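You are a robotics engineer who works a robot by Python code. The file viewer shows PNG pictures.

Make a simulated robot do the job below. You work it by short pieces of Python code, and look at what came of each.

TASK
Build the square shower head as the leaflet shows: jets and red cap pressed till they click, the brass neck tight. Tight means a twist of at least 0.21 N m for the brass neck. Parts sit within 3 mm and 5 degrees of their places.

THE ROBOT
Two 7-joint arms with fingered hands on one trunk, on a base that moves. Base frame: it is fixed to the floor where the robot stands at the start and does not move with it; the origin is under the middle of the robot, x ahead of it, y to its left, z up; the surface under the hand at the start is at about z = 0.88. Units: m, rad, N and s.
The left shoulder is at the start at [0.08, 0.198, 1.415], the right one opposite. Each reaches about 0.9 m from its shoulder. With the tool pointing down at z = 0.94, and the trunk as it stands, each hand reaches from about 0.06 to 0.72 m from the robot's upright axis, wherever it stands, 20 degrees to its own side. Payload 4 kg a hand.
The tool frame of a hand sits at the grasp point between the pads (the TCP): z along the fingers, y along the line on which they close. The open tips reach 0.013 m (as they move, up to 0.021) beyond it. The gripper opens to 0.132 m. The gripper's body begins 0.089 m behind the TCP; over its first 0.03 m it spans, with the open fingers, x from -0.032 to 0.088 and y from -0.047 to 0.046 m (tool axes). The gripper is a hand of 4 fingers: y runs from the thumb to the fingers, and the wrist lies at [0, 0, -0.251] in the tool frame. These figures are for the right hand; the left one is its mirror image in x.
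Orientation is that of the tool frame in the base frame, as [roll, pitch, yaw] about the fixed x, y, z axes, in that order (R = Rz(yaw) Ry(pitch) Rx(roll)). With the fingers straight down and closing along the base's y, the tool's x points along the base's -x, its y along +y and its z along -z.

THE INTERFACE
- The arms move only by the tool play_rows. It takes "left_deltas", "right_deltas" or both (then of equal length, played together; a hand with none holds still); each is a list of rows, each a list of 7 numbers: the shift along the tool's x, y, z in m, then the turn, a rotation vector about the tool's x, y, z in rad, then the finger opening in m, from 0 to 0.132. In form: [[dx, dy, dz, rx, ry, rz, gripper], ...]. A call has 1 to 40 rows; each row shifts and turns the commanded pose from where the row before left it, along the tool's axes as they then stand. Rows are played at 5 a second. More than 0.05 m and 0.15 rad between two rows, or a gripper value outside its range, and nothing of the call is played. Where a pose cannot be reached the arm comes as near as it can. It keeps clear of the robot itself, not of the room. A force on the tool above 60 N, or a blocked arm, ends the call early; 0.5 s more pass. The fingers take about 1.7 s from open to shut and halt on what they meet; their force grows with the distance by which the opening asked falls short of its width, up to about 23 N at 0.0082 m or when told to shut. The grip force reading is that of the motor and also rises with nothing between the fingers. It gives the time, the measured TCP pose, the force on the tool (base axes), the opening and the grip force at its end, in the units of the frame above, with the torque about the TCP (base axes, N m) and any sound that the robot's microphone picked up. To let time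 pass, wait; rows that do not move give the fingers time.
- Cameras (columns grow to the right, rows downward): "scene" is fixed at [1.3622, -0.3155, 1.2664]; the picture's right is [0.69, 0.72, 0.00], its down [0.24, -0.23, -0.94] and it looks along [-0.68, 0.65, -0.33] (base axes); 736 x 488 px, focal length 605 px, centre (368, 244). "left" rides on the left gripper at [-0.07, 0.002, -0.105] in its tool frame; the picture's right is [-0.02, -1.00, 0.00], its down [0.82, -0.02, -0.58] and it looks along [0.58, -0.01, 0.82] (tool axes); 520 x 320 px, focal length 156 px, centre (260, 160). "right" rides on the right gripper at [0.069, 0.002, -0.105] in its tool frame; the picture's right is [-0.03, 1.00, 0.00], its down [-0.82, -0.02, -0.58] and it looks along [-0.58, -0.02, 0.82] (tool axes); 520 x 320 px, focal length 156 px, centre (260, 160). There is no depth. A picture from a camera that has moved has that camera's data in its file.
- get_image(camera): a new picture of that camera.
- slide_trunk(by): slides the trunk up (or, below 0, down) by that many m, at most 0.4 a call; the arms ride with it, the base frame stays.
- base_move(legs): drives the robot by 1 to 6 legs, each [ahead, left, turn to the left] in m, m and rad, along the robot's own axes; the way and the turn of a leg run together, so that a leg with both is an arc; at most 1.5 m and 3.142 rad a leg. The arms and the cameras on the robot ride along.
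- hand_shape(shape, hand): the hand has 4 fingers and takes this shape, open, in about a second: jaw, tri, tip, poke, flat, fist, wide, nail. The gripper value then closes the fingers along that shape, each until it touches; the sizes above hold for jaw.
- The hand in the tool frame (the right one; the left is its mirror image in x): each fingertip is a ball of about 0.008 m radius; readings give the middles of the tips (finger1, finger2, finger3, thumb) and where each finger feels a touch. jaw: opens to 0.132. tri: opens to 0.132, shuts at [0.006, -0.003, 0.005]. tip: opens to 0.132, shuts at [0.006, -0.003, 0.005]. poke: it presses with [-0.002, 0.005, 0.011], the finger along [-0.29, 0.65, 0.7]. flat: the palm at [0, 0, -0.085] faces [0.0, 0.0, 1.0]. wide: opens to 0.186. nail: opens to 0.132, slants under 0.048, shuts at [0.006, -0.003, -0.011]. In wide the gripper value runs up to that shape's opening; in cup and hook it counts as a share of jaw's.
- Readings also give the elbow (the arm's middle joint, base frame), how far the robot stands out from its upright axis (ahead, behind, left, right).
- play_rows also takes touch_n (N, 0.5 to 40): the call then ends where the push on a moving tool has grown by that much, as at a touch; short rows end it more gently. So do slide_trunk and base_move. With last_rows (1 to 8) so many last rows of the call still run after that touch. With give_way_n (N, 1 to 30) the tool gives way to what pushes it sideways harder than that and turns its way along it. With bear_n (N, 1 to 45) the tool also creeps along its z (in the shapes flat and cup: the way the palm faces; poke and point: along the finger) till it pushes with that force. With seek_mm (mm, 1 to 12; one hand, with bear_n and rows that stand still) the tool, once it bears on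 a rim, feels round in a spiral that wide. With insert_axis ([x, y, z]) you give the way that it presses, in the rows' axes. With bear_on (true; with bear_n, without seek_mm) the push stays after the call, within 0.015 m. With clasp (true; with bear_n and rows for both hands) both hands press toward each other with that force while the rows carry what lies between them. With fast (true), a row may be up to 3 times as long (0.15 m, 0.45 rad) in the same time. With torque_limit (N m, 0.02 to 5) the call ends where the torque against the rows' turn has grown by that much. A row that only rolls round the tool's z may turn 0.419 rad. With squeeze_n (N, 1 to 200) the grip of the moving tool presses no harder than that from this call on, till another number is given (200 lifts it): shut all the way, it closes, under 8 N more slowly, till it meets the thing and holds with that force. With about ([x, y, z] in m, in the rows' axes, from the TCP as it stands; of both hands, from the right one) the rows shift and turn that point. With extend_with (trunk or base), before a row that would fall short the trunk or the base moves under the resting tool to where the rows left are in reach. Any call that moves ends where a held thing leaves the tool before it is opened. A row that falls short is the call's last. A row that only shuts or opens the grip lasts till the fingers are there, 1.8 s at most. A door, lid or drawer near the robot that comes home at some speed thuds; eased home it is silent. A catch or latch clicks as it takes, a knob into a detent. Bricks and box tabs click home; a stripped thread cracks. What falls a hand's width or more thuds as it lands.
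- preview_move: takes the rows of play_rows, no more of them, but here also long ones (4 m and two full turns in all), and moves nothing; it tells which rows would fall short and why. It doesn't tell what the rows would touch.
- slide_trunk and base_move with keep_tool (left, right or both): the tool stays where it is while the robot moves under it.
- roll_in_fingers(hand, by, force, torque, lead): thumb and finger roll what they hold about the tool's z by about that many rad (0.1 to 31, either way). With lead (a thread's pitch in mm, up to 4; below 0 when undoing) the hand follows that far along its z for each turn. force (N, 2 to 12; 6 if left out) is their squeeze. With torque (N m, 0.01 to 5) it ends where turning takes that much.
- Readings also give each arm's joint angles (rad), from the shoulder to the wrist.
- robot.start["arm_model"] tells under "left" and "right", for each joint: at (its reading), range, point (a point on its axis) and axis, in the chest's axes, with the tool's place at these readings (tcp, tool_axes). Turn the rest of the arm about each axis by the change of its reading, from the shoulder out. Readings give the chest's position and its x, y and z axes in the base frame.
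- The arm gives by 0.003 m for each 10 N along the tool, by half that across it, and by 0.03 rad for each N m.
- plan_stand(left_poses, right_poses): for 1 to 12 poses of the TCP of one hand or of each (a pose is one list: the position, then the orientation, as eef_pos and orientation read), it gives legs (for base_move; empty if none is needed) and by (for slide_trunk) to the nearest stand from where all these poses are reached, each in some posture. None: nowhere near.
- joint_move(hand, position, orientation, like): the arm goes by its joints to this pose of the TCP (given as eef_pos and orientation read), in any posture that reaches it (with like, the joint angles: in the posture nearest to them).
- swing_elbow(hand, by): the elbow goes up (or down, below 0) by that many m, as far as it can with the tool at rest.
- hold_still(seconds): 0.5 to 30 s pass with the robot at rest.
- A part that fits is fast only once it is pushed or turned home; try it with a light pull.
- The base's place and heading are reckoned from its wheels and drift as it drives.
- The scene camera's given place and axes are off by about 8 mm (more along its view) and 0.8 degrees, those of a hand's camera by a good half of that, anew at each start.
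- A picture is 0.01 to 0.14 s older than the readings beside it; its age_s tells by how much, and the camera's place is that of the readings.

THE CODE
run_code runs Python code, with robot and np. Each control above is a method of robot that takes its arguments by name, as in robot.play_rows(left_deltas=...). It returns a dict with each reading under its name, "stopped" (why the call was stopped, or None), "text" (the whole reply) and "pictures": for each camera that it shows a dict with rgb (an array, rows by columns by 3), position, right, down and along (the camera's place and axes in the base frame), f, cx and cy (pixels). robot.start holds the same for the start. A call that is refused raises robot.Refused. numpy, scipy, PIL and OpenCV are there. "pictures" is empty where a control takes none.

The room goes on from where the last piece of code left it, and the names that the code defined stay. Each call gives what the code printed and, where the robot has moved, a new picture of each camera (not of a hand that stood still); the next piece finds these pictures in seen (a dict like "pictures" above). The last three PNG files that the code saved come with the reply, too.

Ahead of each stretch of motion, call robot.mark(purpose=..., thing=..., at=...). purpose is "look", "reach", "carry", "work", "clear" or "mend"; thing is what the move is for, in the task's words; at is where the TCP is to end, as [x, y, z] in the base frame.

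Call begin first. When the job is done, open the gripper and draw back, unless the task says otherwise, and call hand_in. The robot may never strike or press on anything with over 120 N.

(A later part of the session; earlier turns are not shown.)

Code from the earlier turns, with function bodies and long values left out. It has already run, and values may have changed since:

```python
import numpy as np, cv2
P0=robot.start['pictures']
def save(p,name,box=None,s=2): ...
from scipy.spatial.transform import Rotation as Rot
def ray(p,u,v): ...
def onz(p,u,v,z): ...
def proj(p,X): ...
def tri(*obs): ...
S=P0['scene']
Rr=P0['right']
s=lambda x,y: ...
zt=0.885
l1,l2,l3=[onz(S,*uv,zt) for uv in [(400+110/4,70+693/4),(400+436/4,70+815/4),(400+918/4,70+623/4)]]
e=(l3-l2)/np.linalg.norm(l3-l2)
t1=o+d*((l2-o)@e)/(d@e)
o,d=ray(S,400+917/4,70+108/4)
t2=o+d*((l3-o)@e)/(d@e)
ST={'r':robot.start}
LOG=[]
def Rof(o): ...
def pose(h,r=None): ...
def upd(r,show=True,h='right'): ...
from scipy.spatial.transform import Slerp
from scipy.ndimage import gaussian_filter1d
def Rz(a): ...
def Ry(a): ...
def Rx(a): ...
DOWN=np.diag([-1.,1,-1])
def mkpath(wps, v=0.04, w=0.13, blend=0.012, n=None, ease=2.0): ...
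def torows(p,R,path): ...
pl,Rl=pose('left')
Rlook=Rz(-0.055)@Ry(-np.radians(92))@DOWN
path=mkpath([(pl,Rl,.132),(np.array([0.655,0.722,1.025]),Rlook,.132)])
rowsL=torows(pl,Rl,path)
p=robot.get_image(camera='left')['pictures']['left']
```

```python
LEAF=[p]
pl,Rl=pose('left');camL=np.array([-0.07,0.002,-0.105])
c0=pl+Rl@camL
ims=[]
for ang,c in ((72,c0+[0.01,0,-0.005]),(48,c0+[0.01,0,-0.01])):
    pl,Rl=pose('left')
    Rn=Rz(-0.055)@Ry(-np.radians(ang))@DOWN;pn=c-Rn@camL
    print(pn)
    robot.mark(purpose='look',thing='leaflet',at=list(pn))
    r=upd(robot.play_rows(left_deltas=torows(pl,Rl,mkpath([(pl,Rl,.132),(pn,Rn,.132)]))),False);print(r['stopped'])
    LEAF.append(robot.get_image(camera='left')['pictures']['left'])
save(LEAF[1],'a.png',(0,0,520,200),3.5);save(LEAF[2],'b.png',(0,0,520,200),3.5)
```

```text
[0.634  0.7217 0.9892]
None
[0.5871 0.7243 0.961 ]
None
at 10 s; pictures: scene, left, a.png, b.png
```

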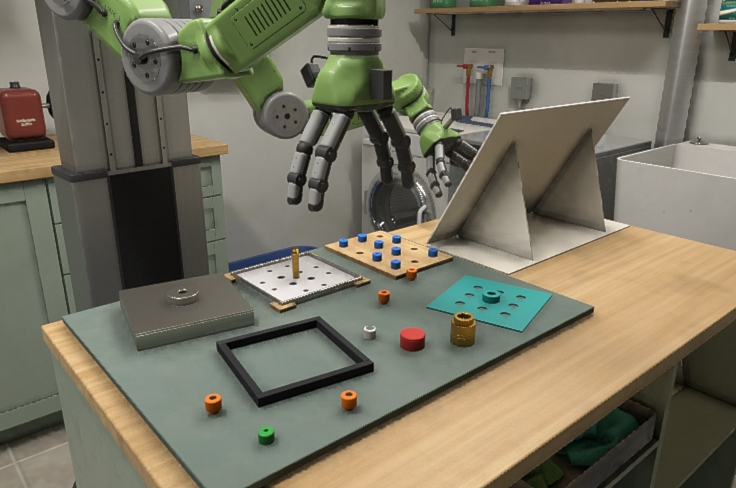

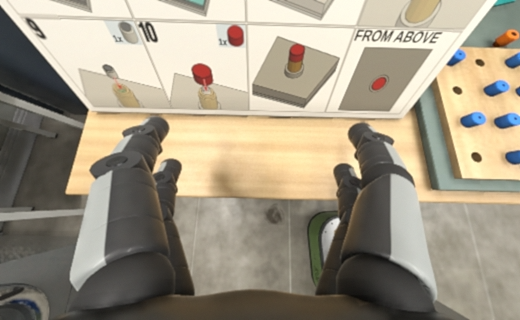

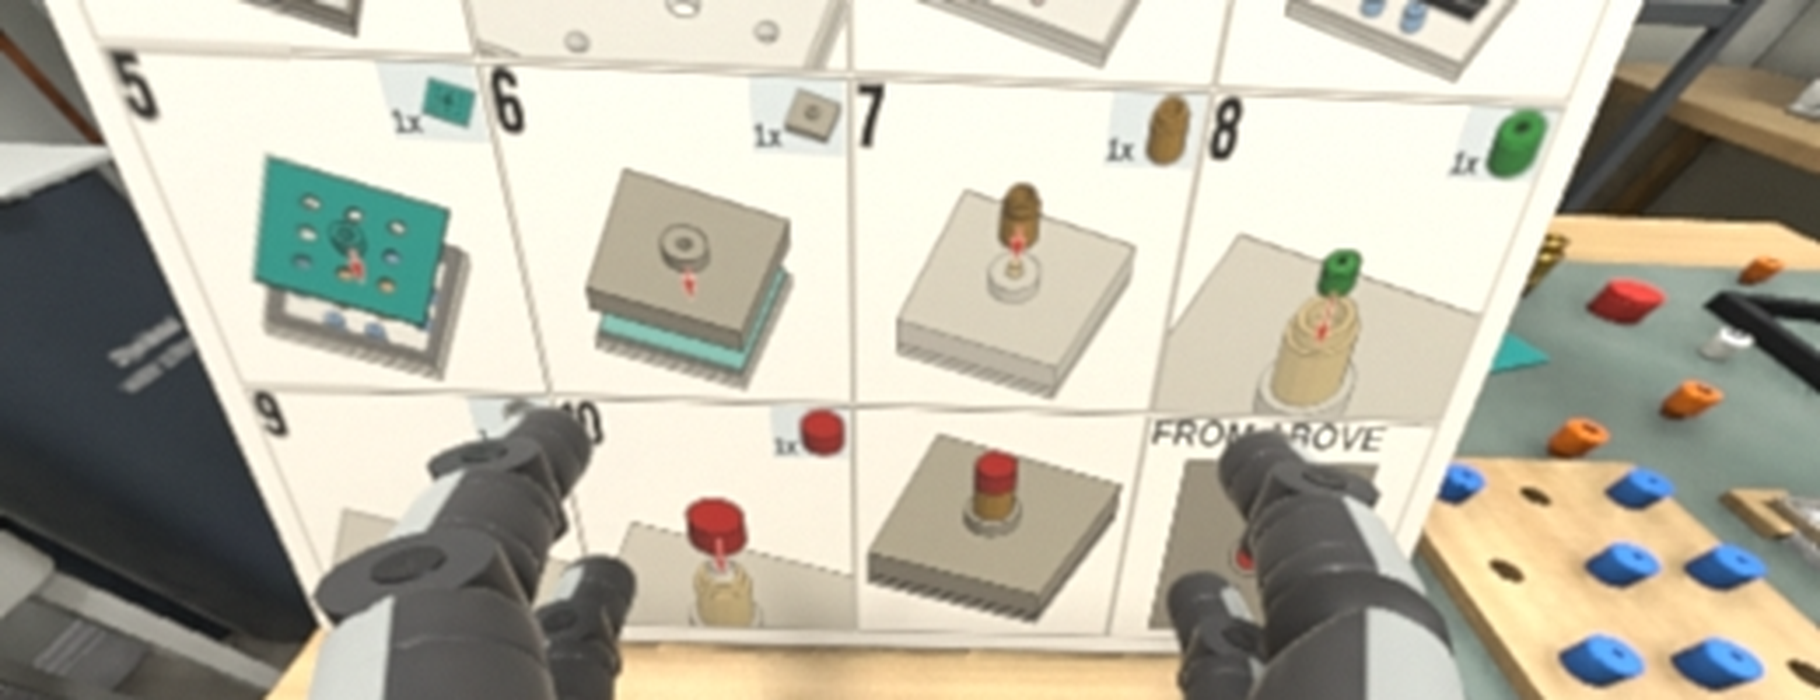

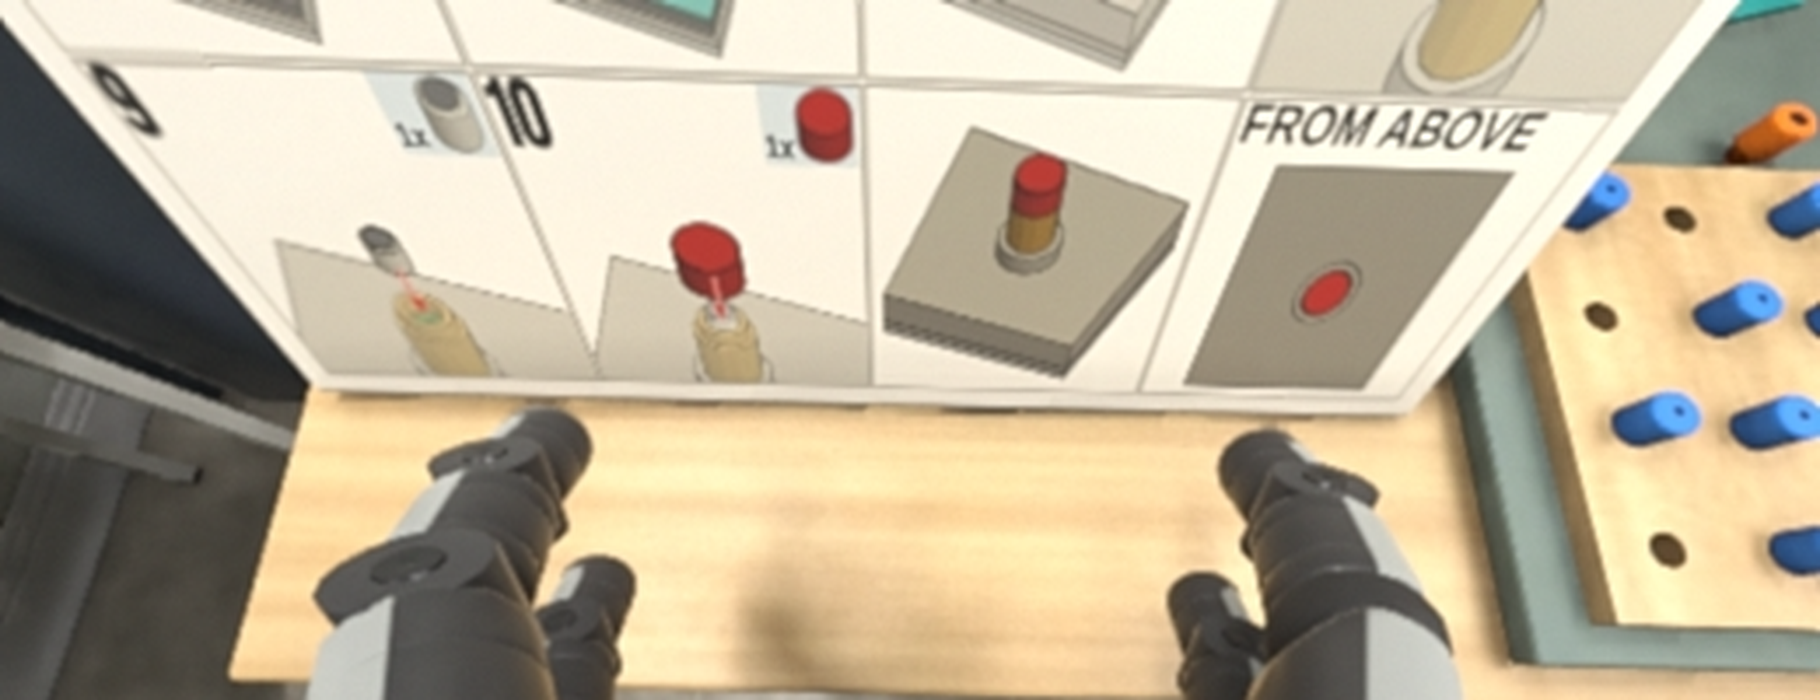

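```python
robot.mark(purpose='reach',thing='orange jet',at=[0.849,0.162,1.093])
r=upd(robot.base_move(legs=[[0,0,0.785]],keep_tool='right'))
r=upd(robot.hand_shape(shape='tip',hand='right'))
```

```text
t: 10.9
left_eef_pos: [0.5786, 0.7332, 0.9612]
left_orientation: [3.139, 0.834, 3.1]
left_contact_force: [0.5, 0.3, -0.6]
left_moment: [0.0, 0.01, -0.02]
left_finger_gap: 0.1319
left_grip_force: 0.1
left_shape: jaw
left_fingertips: [[-0.0183, 0.0741, 0.0053], [0.018, 0.0735, 0.005], [0.019, -0.0738, 0.0046], [-0.0176, -0.0734, 0.0051]]
left_joint angles: [1.26, -0.251, 0.581, 1.445, 1.389, -1.852, 0.904]
left_elbow: [0.3025, 0.4459, 1.1039]
right_eef_pos: [0.8498, 0.1642, 1.0925]
right_orientation: [-3.138, -0.004, -3.137]
right_contact_force: [0.4, 0.8, 0.1]
right_moment: [-0.01, 0.03, 0.0]
right_finger_gap: 0.1319
right_grip_force: 0.0
right_shape: jaw
right_fingertips: [[0.0182, 0.0738, 0.0045], [-0.0178, 0.0742, 0.0052], [-0.0172, -0.0735, 0.0053], [0.0186, -0.0747, 0.0049]]
right_joint angles: [-0.258, 1.108, -0.414, 1.372, 1.817, 2.889, 0.522]
right_elbow: [0.5714, 0.0841, 1.2344]
trunk travel left (down, up): [-0.824, 0.016]
robot x, y, heading: [0.2172, 0.2033, 0.019]
stands out: [0.695, 0.275, 0.607, 0.279]
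chest position: [0.2176, 0.2031, 1.4152]
chest axes: [[0.9998, 0.0213, -0.0023], [-0.0213, 0.9998, -0.0011], [0.0023, 0.0012, 1.0]]
cut short: leg 1
t: 11.8
left_eef_pos: [0.5787, 0.7332, 0.9612]
left_orientation: [3.139, 0.834, 3.1]
left_contact_force: [0.1, 0.1, 1.0]
left_moment: [-0.02, 0.03, 0.02]
left_finger_gap: 0.1319
left_grip_force: 0.0
left_shape: jaw
left_fingertips: [[-0.0183, 0.0741, 0.0053], [0.018, 0.0735, 0.005], [0.019, -0.0738, 0.0046], [-0.0176, -0.0734, 0.0051]]
left_joint angles: [1.26, -0.251, 0.581, 1.445, 1.389, -1.85, 0.902]
left_elbow: [0.3025, 0.4459, 1.1039]
right_eef_pos: [0.8497, 0.1643, 1.0925]
right_orientation: [-3.138, -0.004, -3.137]
right_contact_force: [0.3, -0.1, -0.1]
right_moment: [0.03, -0.01, 0.01]
right_finger_gap: 0.1319
right_grip_force: 0.0
right_shape: tip
right_fingertips: [[0.0182, 0.0738, 0.0045], [-0.0178, 0.0742, 0.0052], [-0.0172, -0.0735, 0.0053], [0.0186, -0.0747, 0.0049]]
right_joint angles: [-0.258, 1.108, -0.414, 1.37, 1.817, 2.889, 0.522]
right_elbow: [0.5736, 0.0866, 1.2338]
trunk travel left (down, up): [-0.824, 0.016]
robot x, y, heading: [0.2172, 0.2033, 0.019]
stands out: [0.695, 0.275, 0.607, 0.279]
chest position: [0.2176, 0.2032, 1.4152]
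chest axes: [[0.9998, 0.0211, -0.0023], [-0.0211, 0.9998, -0.0012], [0.0023, 0.0012, 1.0]]
at 12 s; pictures: scene, left
```

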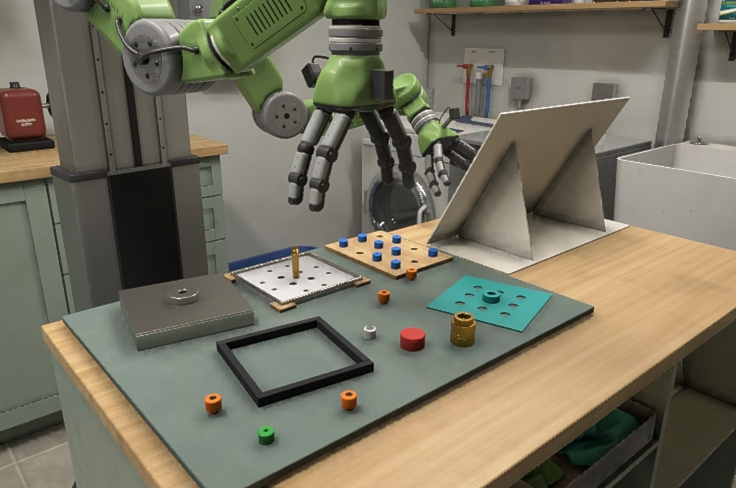

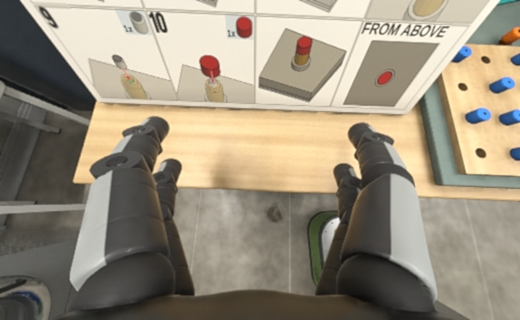

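```python
pr,Rr_=pose('right');bx=np.array([0.2172,0.2033,0])
def trial(head,yaw,pts):
    Q=Rz(-(head-0.019));path=[(np.array([0.80,0.2,0.99]),Rr_,.05)]
    for q in pts: path.append((bx+Q@(np.array(q)-bx),Q@Rz(yaw)@DOWN,.05))
    return robot.preview_move(right_deltas=torows(pr,Rr_,path))['text'].split('right fingertips')[0]
for head in (0.5,0.785):
    print(head)
    print(trial(head,0,[(0.8,0.256,0.905),(0.66,0.23,0.97),(0.66,0.23,0.91),(0.868,-0.06,0.95),(0.868,-0.06,0.905),(0.96,0.044,0.95),(0.96,0.044,0.905)]))
    print(trial(head,0,[(0.943,-0.05,0.9),(0.957,0.237,0.92),(0.9,0.374,0.9),(0.636,0.452,0.91),(0.584,0.368,0.96),(0.644,0.216,1.03),(0.635,0.03,0.92),(0.635,0.03,1.01),(0.59,0.2,0.95)]))
```

```text
0.5
every row is in reach

right hand would fall short: row 4, 8, 9, 10 (row 4: the arm is stretched; short by 0.038 m and 0.0 rad; another posture of the arm reaches the last pose; with extend_with the robot looks for a place from which the rows are in reach)

0.785
right hand would fall short: row 3, 4 (row 3: joint 3, 6 at its end (1 is at the shoulder); short by 0.072 m and 0.0 rad; another posture of the arm reaches the last pose; with extend_with the robot looks for a place from which the rows are in reach)

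right hand would fall short: row 7, 8, 9, 10 (row 7: the arm would meet the robot's body; short by 0.078 m and 0.0 rad; another posture of the arm reaches the last pose; with extend_with the robot looks for a place from which the rows are in reach)
at 12 s; pictures: scene
```

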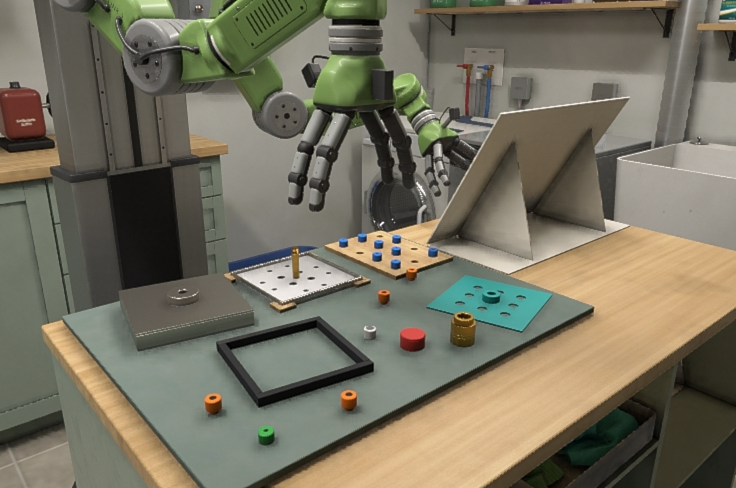

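```python
from scipy.optimize import least_squares
AM=robot.start['arm_model']
def fk(h,q,pts=False):
    m=AM[h];Rt=np.eye(3);t=np.zeros(3);J=[]
    for i in range(7):
        a=np.array(m['axis'][i]);a/=np.linalg.norm(a);c=np.array(m['point'][i]);Ri=Rot.from_rotvec(a*(q[i]-m['at'][i])).as_matrix()
        J.append(Rt@c+t)
        t=t+Rt@(c-Ri@c);Rt=Rt@Ri
    out=(Rt@np.array(m['tcp'])+t,Rt@np.array(m['tool_axes']).T)
    return (*out,np.array(J)) if pts else out
def chest(r=None):
    r=r or ST['r'];return np.array(r['chest position']),np.array(r['chest axes']).T
c,C=chest();p_,R_=fk('right',ST['r']['right_joint angles']);print(c+C@p_,pose('right')[0])
def ik(h,p,R,q0,j3,c,C):
    pt=C.T@(np.array(p)-c);Rt=C.T@R
    lo,hi=np.array(AM[h]['range']).T;idx=[0,1,3,4,5,6]
    def f(x):
        q=np.array(q0,float);q[idx]=x;q[2]=j3;a,b=fk(h,q);return np.r_[a-pt,0.3*Rot.from_matrix(b@Rt.T).as_rotvec()]
    x0=np.clip(np.array(q0)[idx],lo[idx]+.02,hi[idx]-.02)
    s_=least_squares(f,x0,bounds=(lo[idx],hi[idx]),max_nfev=40);q=np.array(q0,float);q[idx]=s_.x;q[2]=j3
    return q,np.linalg.norm(s_.fun)
q0=[-0.26,0.5,0.4,1.3,1.8,2.3,0.5]
for head in (0.6,0.785):
  for q in [(0.644,0.216,0.91),(0.644,0.216,1.02),(0.635,0.03,1.0),(0.8,0.256,0.97),(0.96,0.044,0.905),(0.96,0.044,0.96),(0.9,0.374,0.9)]:
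    for j3 in (0,0.5,1.0):
        qq,e=ik('right',q,DOWN,q0,j3,np.array([0.2176,0.2032,1.415]),Rz(head))
        print(head,q,j3,qq.round(2),round(e,4))
```

```text
[0.8468 0.1627 1.0958] [0.8497 0.1643 1.0925]
0.6 (0.644, 0.216, 0.91) 0 [ 0.11 -0.14  0.    2.1   2.09  2.58  1.01] 0.0
0.6 (0.644, 0.216, 0.91) 0.5 [ 0.11 -0.41  0.5   1.81  2.2   2.44  1.12] 0.0
0.6 (0.644, 0.216, 0.91) 1.0 [ 0.11 -0.69  1.    1.46  2.36  2.21  1.28] 0.0
0.6 (0.644, 0.216, 1.02) 0 [ 0.11 -0.17  0.    2.37  1.84  2.86  0.76] 0.0583
0.6 (0.644, 0.216, 1.02) 0.5 [ 0.11 -0.41  0.5   2.08  1.84  2.86  0.76] 0.0447
0.6 (0.644, 0.216, 1.02) 1.0 [ 0.11 -0.64  1.    1.74  1.84  2.86  0.76] 0.017
0.6 (0.635, 0.03, 1.0) 0 [ 0.81 -0.27  0.    2.43  1.84  2.86  0.06] 0.0415
0.6 (0.635, 0.03, 1.0) 0.5 [ 0.81 -0.52  0.5   2.15  1.84  2.86  0.06] 0.0281
0.6 (0.635, 0.03, 1.0) 1.0 [ 0.81 -0.75  1.    1.82  1.84  2.86  0.06] 0.0007
0.6 (0.8, 0.256, 0.97) 0 [0.2  0.37 0.   1.67 1.91 2.79 0.74] 0.0
0.6 (0.8, 0.256, 0.97) 0.5 [0.2  0.12 0.5  1.35 2.07 2.61 0.9 ] 0.0
0.6 (0.8, 0.256, 0.97) 1.0 [ 0.2  -0.09  1.    0.94  2.27  2.34  1.1 ] 0.0
0.6 (0.96, 0.044, 0.905) 0 [0.67 0.79 0.   0.73 2.55 1.85 0.92] 0.0
0.6 (0.96, 0.044, 0.905) 0.5 [0.67 0.72 0.5  0.1  2.67 1.58 1.04] 0.0
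0.6 (0.96, 0.044, 0.905) 1.0 [0.67 0.36 1.   0.03 2.67 1.58 1.04] 0.0359
0.6 (0.96, 0.044, 0.96) 0 [0.67 0.78 0.   0.94 2.4  2.13 0.77] 0.0
0.6 (0.96, 0.044, 0.96) 0.5 [0.67 0.61 0.5  0.51 2.49 1.97 0.86] 0.0
0.6 (0.96, 0.044, 0.96) 1.0 [0.67 0.45 1.   0.03 2.61 1.74 0.97] 0.019
0.6 (0.9, 0.374, 0.9) 0 [0.08 0.94 0.   0.43 2.65 1.64 1.6 ] 0.0
0.6 (0.9, 0.374, 0.9) 0.5 [0.08 0.75 0.5  0.03 2.7  1.5  1.66] 0.013
0.6 (0.9, 0.374, 0.9) 1.0 [0.08 0.35 1.   0.03 2.69 1.54 1.64] 0.0498
0.785 (0.644, 0.216, 0.91) 0 [ 0.38 -0.24  0.    2.19  2.11  2.56  0.94] 0.0
0.785 (0.644, 0.216, 0.91) 0.5 [ 0.38 -0.52  0.5   1.9   2.22  2.42  1.05] 0.0
0.785 (0.644, 0.216, 0.91) 1.0 [ 0.38 -0.81  1.    1.56  2.37  2.19  1.21] 0.0
0.785 (0.644, 0.216, 1.02) 0 [ 0.38 -0.28  0.    2.47  1.84  2.86  0.68] 0.0557
0.785 (0.644, 0.216, 1.02) 0.5 [ 0.38 -0.52  0.5   2.18  1.84  2.86  0.68] 0.0423
0.785 (0.644, 0.216, 1.02) 1.0 [ 0.38 -0.76  1.    1.85  1.84  2.86  0.68] 0.0151
0.785 (0.635, 0.03, 1.0) 0 [ 1.16 -0.3   0.    2.46  1.84  2.86 -0.1 ] 0.0405
0.785 (0.635, 0.03, 1.0) 0.5 [ 1.16 -0.55  0.5   2.17  1.84  2.86 -0.1 ] 0.0271
0.785 (0.635, 0.03, 1.0) 1.0 [ 1.16 -0.78  1.    1.84  1.85  2.86 -0.1 ] 0.0
0.785 (0.8, 0.256, 0.97) 0 [0.44 0.27 0.   1.8  1.84 2.86 0.62] 0.0059
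0.785 (0.8, 0.256, 0.97) 0.5 [0.44 0.03 0.5  1.49 1.97 2.72 0.74] 0.0
0.785 (0.8, 0.256, 0.97) 1.0 [ 0.44 -0.21  1.    1.1   2.21  2.43  0.98] 0.0
0.785 (0.96, 0.044, 0.905) 0 [0.92 0.71 0.   0.88 2.5  1.95 0.8 ] 0.0
0.785 (0.96, 0.044, 0.905) 0.5 [0.92 0.55 0.5  0.42 2.59 1.78 0.88] 0.0
0.785 (0.96, 0.044, 0.905) 1.0 [0.92 0.35 1.   0.03 2.67 1.6  0.96] 0.0244
0.785 (0.96, 0.044, 0.96) 0 [0.92 0.71 0.   1.06 2.35 2.22 0.65] 0.0
0.785 (0.96, 0.044, 0.96) 0.5 [0.92 0.52 0.5  0.67 2.43 2.08 0.73] 0.0
0.785 (0.96, 0.044, 0.96) 1.0 [0.92 0.44 1.   0.03 2.59 1.76 0.89] 0.0073
0.785 (0.9, 0.374, 0.9) 0 [0.3  0.71 0.   0.87 2.52 1.93 1.43] 0.0
0.785 (0.9, 0.374, 0.9) 0.5 [0.3  0.55 0.5  0.41 2.6  1.76 1.51] 0.0
0.785 (0.9, 0.374, 0.9) 1.0 [0.3  0.34 1.   0.03 2.67 1.58 1.59] 0.0254
at 12 s; pictures: none, as the robot has not moved
```

```python
for head in (0.5,0.6):
    print(head)
    print(trial(head,0,[(0.96,0.044,0.95),(0.96,0.044,0.905),(0.635,0.03,0.96),(0.635,0.03,0.925),(0.635,0.03,1.0),(0.644,0.216,1.0),(0.644,0.216,0.925)]))
    print(trial(head,0,[(0.957,0.237,0.96),(0.957,0.237,0.92),(0.957,0.237,0.98),(0.644,0.216,1.0),(0.644,0.216,0.96),(0.943,-0.05,0.96),(0.943,-0.05,0.9),(0.644,0.216,1.0)]))
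    print(trial(head,0,[(0.9,0.374,0.96),(0.9,0.374,0.9),(0.644,0.216,0.99),(0.644,0.216,0.92),(0.636,0.452,0.96),(0.636,0.452,0.91),(0.596,0.2,0.96),(0.596,0.2,0.91)]))
```

```text
0.5
right hand would fall short: row 6, 7 (row 6: the arm would meet the robot's body; short by 0.008 m and 0.0 rad; another posture of the arm reaches the last pose; with extend_with the robot looks for a place from which the rows are in reach)

every row is in reach

right hand would fall short: row 3 (row 3: the arm is stretched; short by 0.021 m and 0.0 rad; another posture of the arm reaches the last pose; with extend_with the robot looks for a place from which the rows are in reach)

0.6
right hand would fall short: row 6, 7, 8 (row 6: the arm would meet the robot's body; short by 0.019 m and 0.0 rad; another posture of the arm reaches the last pose; with extend_with the robot looks for a place from which the rows are in reach)

every row is in reach

every row is in reach
at 12 s; pictures: scene
```

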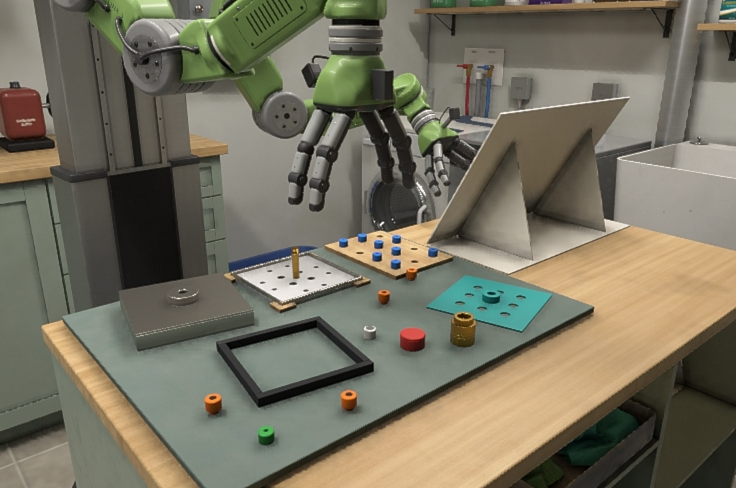

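```python
GR={'g':0.132}
def brief(r,h='right'):
    ks=[k for k in r if k.startswith(h+'_') or k.startswith(h+' ')]
    print('t',r.get('t'),'stopped:',r['stopped'])
    print('\n'.join(l for l in r['text'].split('\n') if not l.startswith(('left','t:','trunk','robot x','stands','chest axes','right_elbow','right_shape'))))
def go(wps,v=0.04,w=0.13,blend=0.012,show=True,n=None,ease=2.0,check=True,start=None,tail=0,**kw):
    p,R=start or pose('right');g=GR['g'];W=[(p,R,g)]
    for q in wps:
        q=list(q)+[None]*(3-len(q))
        W.append((np.array(q[0],float),W[-1][1] if q[1] is None else q[1],W[-1][2] if q[2] is None else q[2]))
    rows=torows(p,R,mkpath(W,v,w,blend,n,ease))
    rows+=[[0,0,0,0,0,0,rows[-1][6]]]*tail
    if check:
        t=robot.preview_move(right_deltas=rows)['text']
        if 'every row is in reach' not in t: raise RuntimeError(t)
    r=robot.play_rows(right_deltas=rows,**kw);upd(r,False);GR['g']=rows[-1][6]
    if show: brief(r)
    return r
def snap(n=1,cam='right'):
    ps=[robot.get_image(camera=cam)['pictures'][cam] for _ in range(n)]
    p=dict(ps[-1]);p['rgb']=np.mean([q['rgb'] for q in ps],0).round().astype(np.uint8)
    p['tool']=pose('right');p['tips']=np.array(ST['r']['right_fingertips'])
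    return p
robot.mark(purpose='reach',thing='orange jet',at=[0.79,0.24,0.98])
go([([0.79,0.24,0.98],DOWN,0.045)])
V=[snap(3)]
r=upd(robot.base_move(legs=[[0,0,0.581]],keep_tool='right'))
V.append(snap(3))
save(V[-1],'a.png',None,3)
```

```text
t 14.2 stopped: None
right_eef_pos: [0.786, 0.24, 0.9809]
right_orientation: [3.14, 0.001, -3.138]
right_contact_force: [-0.8, -0.8, -0.7]
right_moment: [0.04, 0.0, -0.01]
right_finger_gap: 0.0457
right_grip_force: 0.1
right_fingertips: [[0.0184, 0.0298, 0.0051], [-0.0181, 0.0301, 0.0047], [-0.0184, -0.0301, 0.0059], [0.0177, -0.0319, 0.0046]]
right_joint angles: [-0.426, 0.829, -0.316, 1.379, 2.217, 2.421, 1.087]
right joints allow a turn about the tool's z of: [1.92, -4.014]
chest position: [0.2167, 0.2045, 1.4144]
t: 17.8
left_eef_pos: [0.3494, 0.8312, 0.9601]
left_orientation: [3.14, 0.833, -2.793]
left_contact_force: [-0.2, 0.4, -0.1]
left_moment: [0.01, 0.03, -0.04]
left_finger_gap: 0.1319
left_grip_force: 0.0
left_shape: jaw
left_fingertips: [[-0.0183, 0.0741, 0.0053], [0.018, 0.0735, 0.005], [0.019, -0.0738, 0.0046], [-0.0176, -0.0734, 0.0051]]
left_joint angles: [1.258, -0.25, 0.581, 1.445, 1.389, -1.85, 0.902]
left_elbow: [0.2061, 0.4598, 1.1053]
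right_eef_pos: [0.7855, 0.2545, 0.9819]
right_orientation: [-3.139, 0.001, -3.115]
right_contact_force: [-0.1, 0.5, 0.0]
right_moment: [-0.02, 0.04, 0.0]
right_finger_gap: 0.0457
right_grip_force: 0.0
right_shape: tip
right_fingertips: [[0.0184, 0.0298, 0.0051], [-0.0181, 0.0301, 0.0047], [-0.0184, -0.0301, 0.0059], [0.0177, -0.0319, 0.0046]]
right_joint angles: [-0.033, 0.564, -0.253, 1.747, 1.855, 2.848, 0.707]
right_elbow: [0.5264, 0.128, 1.1258]
trunk travel left (down, up): [-0.824, 0.016]
robot x, y, heading: [0.2107, 0.1995, 0.41]
stands out: [0.6, 0.275, 0.607, 0.275]
chest position: [0.2163, 0.2024, 1.4135]
chest axes: [[0.916, 0.4012, -0.0019], [-0.4012, 0.916, -0.0008], [0.0014, 0.0015, 1.0]]
cut short: leg 1
at 18 s; pictures: scene, right, left, a.png
```

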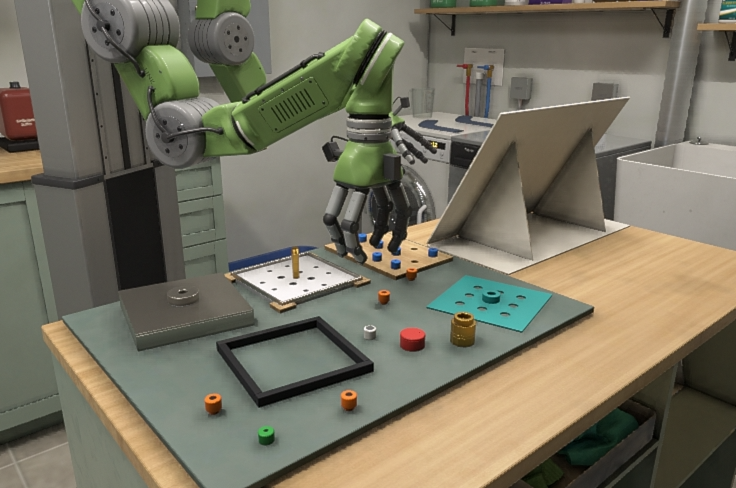

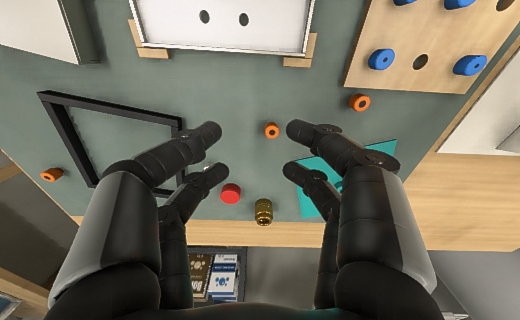

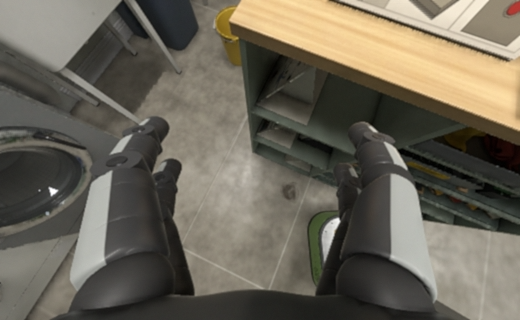

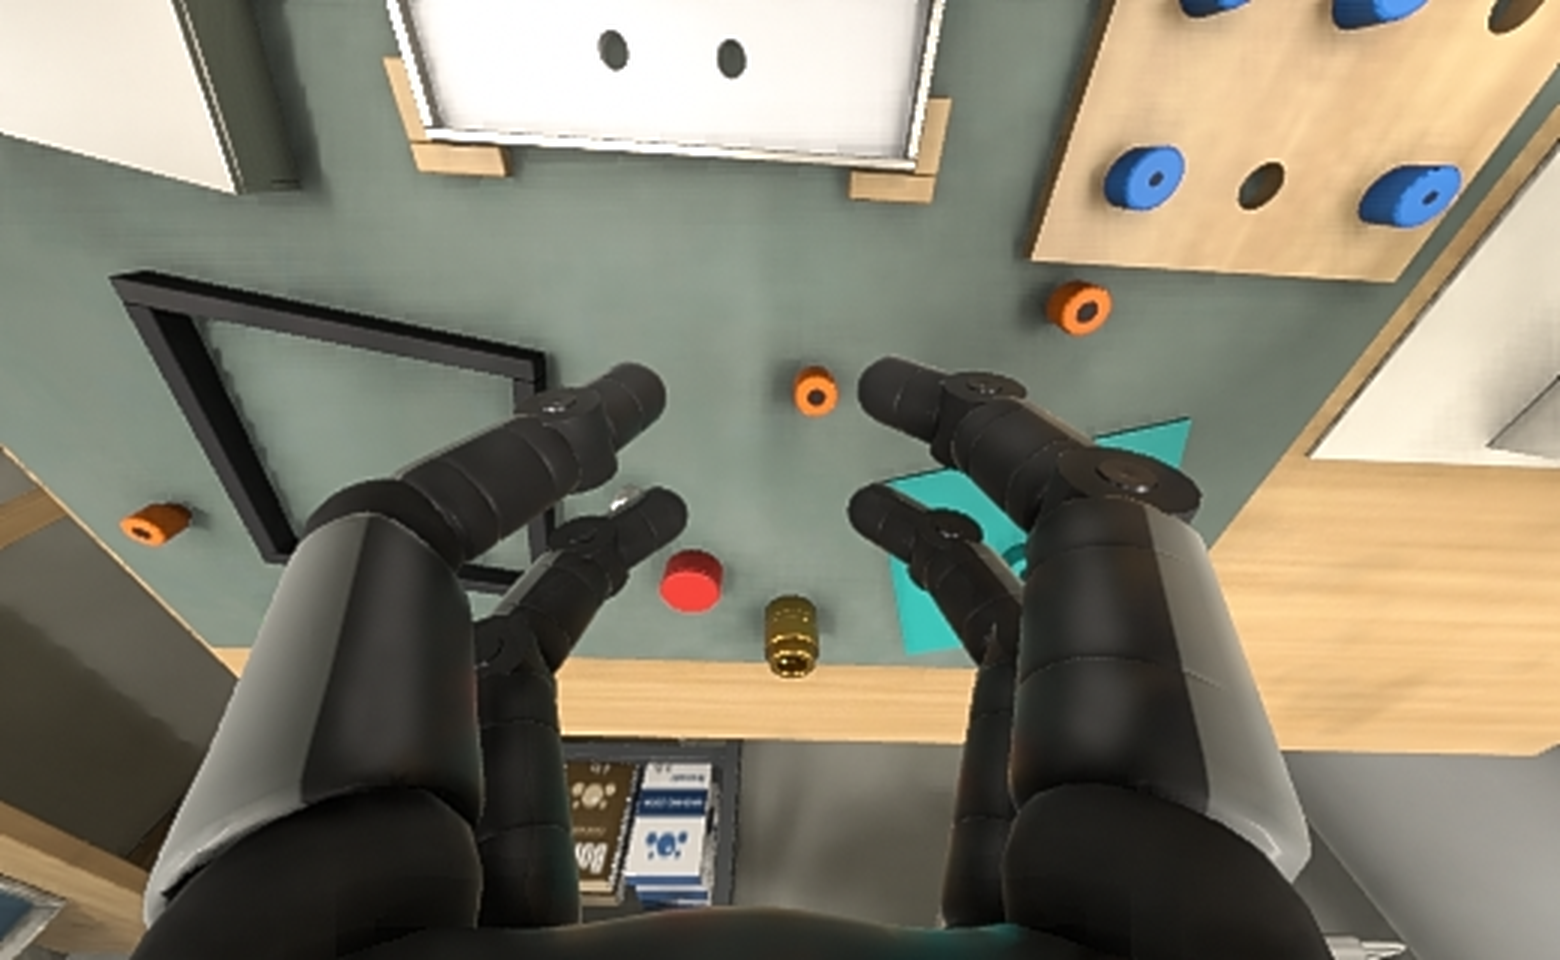

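```python
c,C=chest();qn=ST['r']['right_joint angles'];pr,Rr_=pose('right')
for j3 in (-0.25,0,0.3,0.6,0.9,1.1):
    qq,e=ik('right',pr,Rr_,qn,j3,c,C);print(qq.round(2),round(e,4),c+C@fk('right',qq,True)[2][3])
```

```text
[-0.04  0.57 -0.25  1.72  1.89  2.82  0.74] 0.0 [0.5268 0.1293 1.1249]
[-0.04  0.45  0.    1.59  1.91  2.79  0.76] 0.0 [0.5262 0.129  1.1267]
[-0.04  0.3   0.3   1.41  1.99  2.7   0.85] 0.0 [0.5234 0.1277 1.1355]
[-0.04  0.16  0.6   1.19  2.11  2.56  0.97] 0.0 [0.5189 0.1255 1.1519]
[-0.04  0.04  0.9   0.93  2.23  2.39  1.09] 0.0 [0.5138 0.123  1.1765]
[-0.04 -0.02  1.1   0.73  2.32  2.27  1.18] 0.0 [0.5109 0.1216 1.1979]
at 18 s; pictures: none, as the robot has not moved
```

```python
r=upd(robot.swing_elbow(hand='right',by=0.05),False);brief(r)
if r['right_joint angles'][2]>0.3:
    r=upd(robot.base_move(legs=[[0,0,0.19]],keep_tool='right'))
    V=[snap(3)]
```

```text
t 19.9 stopped: None
right_eef_pos: [0.7855, 0.2545, 0.9819]
right_orientation: [-3.139, 0.0, -3.115]
right_contact_force: [0.3, 0.6, -0.1]
right_moment: [-0.01, 0.03, 0.01]
right_finger_gap: 0.0457
right_grip_force: 0.2
right_fingertips: [[0.0184, 0.0298, 0.0051], [-0.0181, 0.0301, 0.0047], [-0.0184, -0.0301, 0.0059], [0.0177, -0.0319, 0.0046]]
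right_joint angles: [-0.033, 0.564, -0.257, 1.742, 1.88, 2.822, 0.73]
chest position: [0.2154, 0.203, 1.4167]
at 20 s; pictures: scene
```

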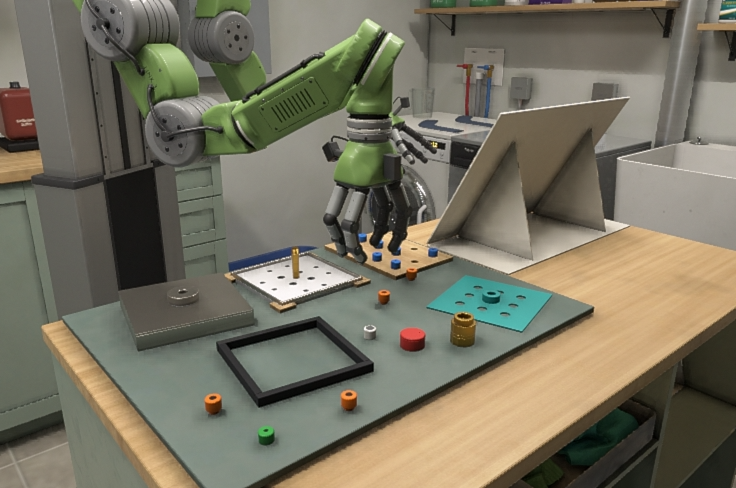

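```python
p=V[-1]
print('or3',onz(p,815/3,397/3,0.911),'or4',onz(p,1087/3,312/3,0.911))
print('holes',onz(p,613/3,50/3,0.897),onz(p,731/3,58/3,0.897))
print('rim',onz(p,425/3,137/3,0.903),onz(p,917/3,170/3,0.903))
H=[(795,352),(872,354),(756,430),(825,433),(841,261),(922,265),(719,350),(685,428),(946,358),(720,499),(786,502)]
Hs=np.array([onz(Rr,200+x/4,y/4,0.897) for x,y in H]);c0=Hs[:4].mean(0);print(c0);print((Hs-c0)@Rz(-0.07))
print('tips proj',proj(p,p['tool'][0]+p['tips']@p['tool'][1].T)*3)
Sx=snap(6,'scene');save(Sx,'a.png',(215,225,465,355),7)
```

```text
or3 [0.7993 0.2681 0.911 ] or4 [0.7652 0.3667 0.911 ]
holes [0.6917 0.2032 0.897 ] [0.6935 0.2388 0.897 ]
rim [0.713  0.1407 0.903 ] [0.7218 0.2988 0.903 ]
[0.645 0.222 0.897]
[[-0.017  -0.0174  0.    ]
 [-0.0177  0.0174  0.    ]
 [ 0.0174 -0.0168  0.    ]
 [ 0.0173  0.0168  0.    ]
 [-0.0517 -0.0177  0.    ]
 [-0.0518  0.0167  0.    ]
 [-0.0163 -0.0515  0.    ]
 [ 0.018  -0.0511  0.    ]
 [-0.0176  0.0514  0.    ]
 [ 0.0522 -0.0171  0.    ]
 [ 0.0523  0.0173  0.    ]]
tips proj [[896.958  390.1539]
 [884.0095 503.5903]
 [684.5737 506.1475]
 [656.5398 399.4942]]
at 20 s; pictures: a.png
```

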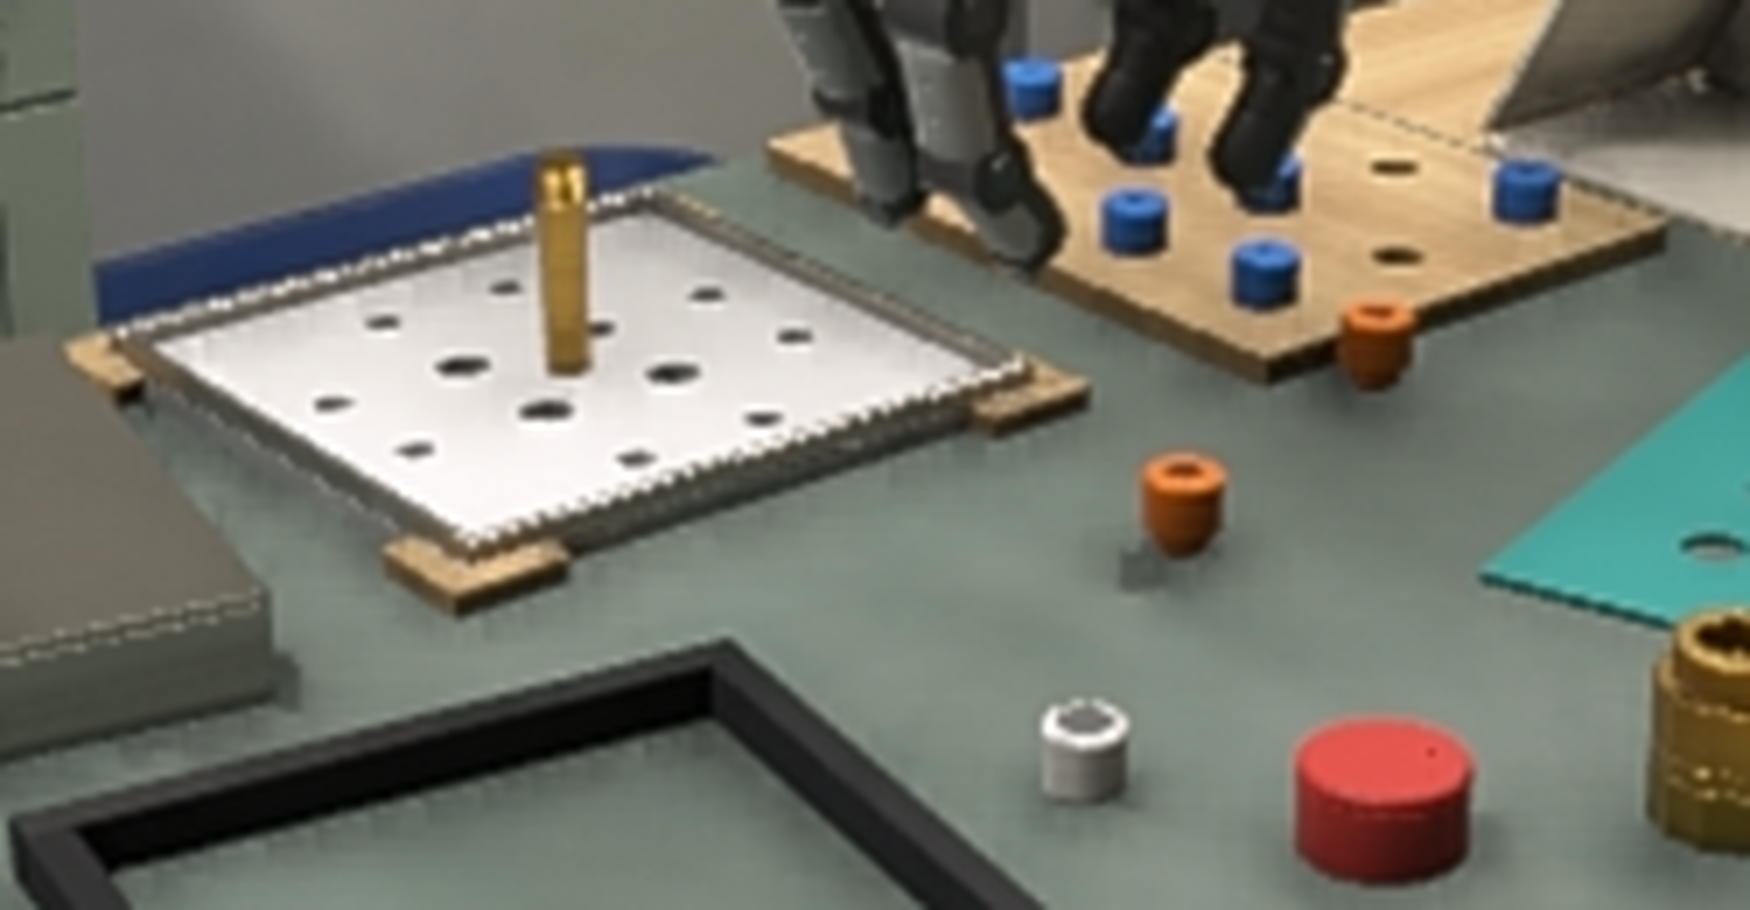

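```python
c,C=chest();qn=np.array(ST['r']['right_joint angles'])
YA=np.radians(42);Rt=Rz(YA)@DOWN;pt=np.array([0.799+0.018*np.cos(YA),0.268+0.018*np.sin(YA),0.975])
qq,e=ik('right',pt,Rt,qn,0.75,c,C);print(qq,e)
zs=[c+C@fk('right',qn+(qq-qn)*a)[0] for a in np.linspace(0,1,7)];print(np.array(zs))
if min(z[2] for z in zs)>0.955:
    robot.mark(purpose='reach',thing='orange jet',at=list(pt))
    r=upd(robot.joint_move(hand='right',position=list(pt),orientation=list(Rot.from_matrix(Rt).as_euler('xyz')),like=list(qq)),False);brief(r)
    if r['right_joint angles'][2]>0.3:
        r=upd(robot.base_move(legs=[[0,0,0.19]],keep_tool='right'))
        V=[snap(3)]
```

```text
[-0.0595  0.2268  0.75    0.8318  2.3161  2.2767  0.4844] 4.63199151011704e-13
[[0.7824 0.2503 0.9831]
 [0.7904 0.254  0.9772]
 [0.7977 0.2582 0.9733]
 [0.8038 0.263  0.9712]
 [0.8084 0.2683 0.971 ]
 [0.8114 0.274  0.9723]
 [0.8124 0.28   0.975 ]]
t 22.9 stopped: None
right_eef_pos: [0.8136, 0.2808, 0.9732]
right_orientation: [-3.139, -0.006, -2.412]
right_contact_force: [0.0, 0.3, 0.2]
right_moment: [0.0, -0.01, -0.01]
right_finger_gap: 0.0457
right_grip_force: 0.0
right_fingertips: [[0.0184, 0.0298, 0.0051], [-0.0181, 0.0301, 0.0047], [-0.0184, -0.0301, 0.0059], [0.0177, -0.0319, 0.0046]]
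right_joint angles: [-0.059, 0.728, -0.377, 1.595, 2.119, 2.546, 0.29]
chest position: [0.2165, 0.2039, 1.4194]
at 23 s; pictures: scene, right
```

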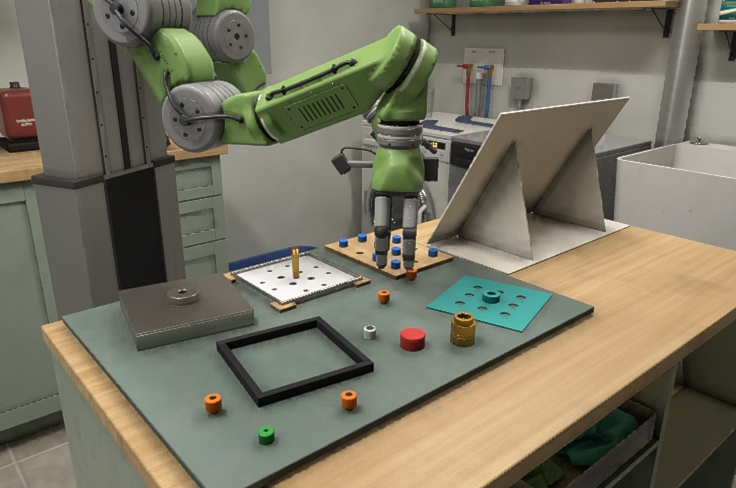

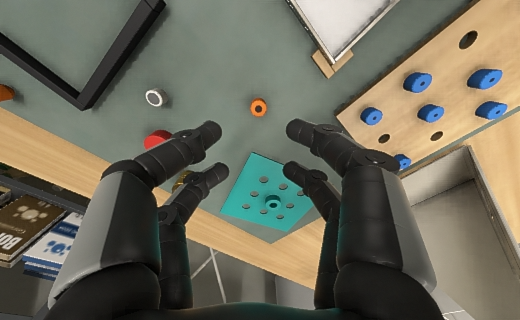

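```python
V.append(snap(3))
pr,Rr_=pose('right');bx=np.array([0.2163,0.2024,0])
def trial(head,pts):
    Q=Rz(-(head-0.41));path=[]
    for q in pts: path.append((bx+Q@(np.array(q[:3])-bx),Q@Rz(np.radians(q[3]))@DOWN,.05))
    return robot.preview_move(right_deltas=torows(pr,Rr_,path))['text'].split('right fingertips')[0]
for head in (0.41,0.5,0.6):
    print(head)
    print(trial(head,[(0.813,0.28,0.97,42),(0.813,0.28,0.91,42),(0.813,0.28,0.95,42),(0.675,0.25,0.95,42),(0.675,0.25,0.91,42),(0.675,0.25,0.97,42),(0.96,0.05,0.95,-48),(0.96,0.05,0.91,-48),(0.96,0.05,0.95,-48),(0.675,0.19,0.96,-48),(0.675,0.19,0.91,-48),(0.675,0.19,1.0,-48),(0.6,0.19,1.0,-48)]))
    print(trial(head,[(0.813,0.28,0.97,42),(0.957,0.237,0.96,0),(0.957,0.237,0.915,0),(0.902,0.385,0.96,0),(0.902,0.385,0.905,0),(0.644,0.22,1.0,0),(0.635,0.04,0.93,0),(0.635,0.04,1.0,0)]))
```

```text
0.41
every row is in reach

right hand would fall short: row 2, 3, 4, 5 (row 2: the arm is stretched; short by 0.005 m and 0.017 rad; another posture of the arm reaches the last pose; with extend_with the robot looks for a place from which the rows are in reach)

0.5
every row is in reach

right hand would fall short: row 5, 8 (row 5: the arm is stretched; short by 0.037 m and 0.0 rad; another posture of the arm reaches the last pose; with extend_with the robot looks for a place from which the rows are in reach)

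0.6
right hand would fall short: row 13 (row 13: the arm would meet the robot's body; short by 0.036 m and 0.0 rad; no clear posture reaches the last pose from here; it does with the base 0.0 m ahead and 0.1 to the left; it does with the tool turned by [-0.14, 0.227, 0.0] rad about the base axes; with extend_with the robot looks for a place from which the rows are in reach)

right hand would fall short: row 8 (row 8: the arm would meet the robot's body; short by 0.022 m and 0.0 rad; no clear posture reaches the last pose from here; it does with the base 0.1 m ahead and 0.0 to the left; it does with the tool turned by [-0.262, 0.052, 0.0] rad about the base axes; with extend_with the robot looks for a place from which the rows are in reach)
at 23 s; pictures: scene
```

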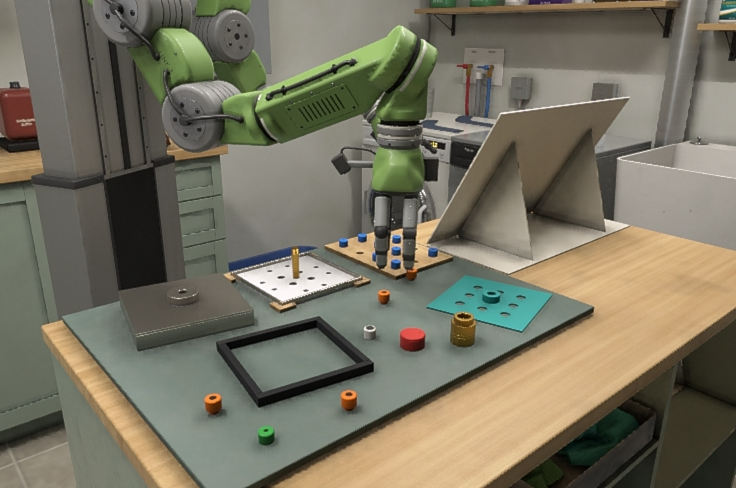

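```python
save(V[2],'a.png',(0,0,520,250),3.5)
save(V[2],'b.png',(170,80,350,220),9)
save(P0['right'],'c.png',(110,100,410,200),6)
for p in V[1:]:
    t,R=p['tool'];print(R.T@(p['position']-t),R.T@p['right'],R.T@p['down'],R.T@p['along'])
print(repr(ST['r']['right_eef_pos']),repr(ST['r']['right_orientation']),repr(V[2]['position']),V[2]['f'])
```

```text
[ 0.0697  0.0013 -0.1061] [-0.027   0.9996 -0.0002] [-0.8162 -0.0221 -0.5772] [-0.577  -0.0155  0.8165]
[ 0.0701  0.0023 -0.1076] [-0.0235  0.9997 -0.0008] [-0.8165 -0.0196 -0.577 ] [-0.5769 -0.013   0.8167]
[0.8136, 0.2808, 0.9732] [-3.139, -0.006, -2.412] array([0.7601, 0.2364, 1.0812]) 156.5
at 23 s; pictures: a.png, b.png, c.png
```

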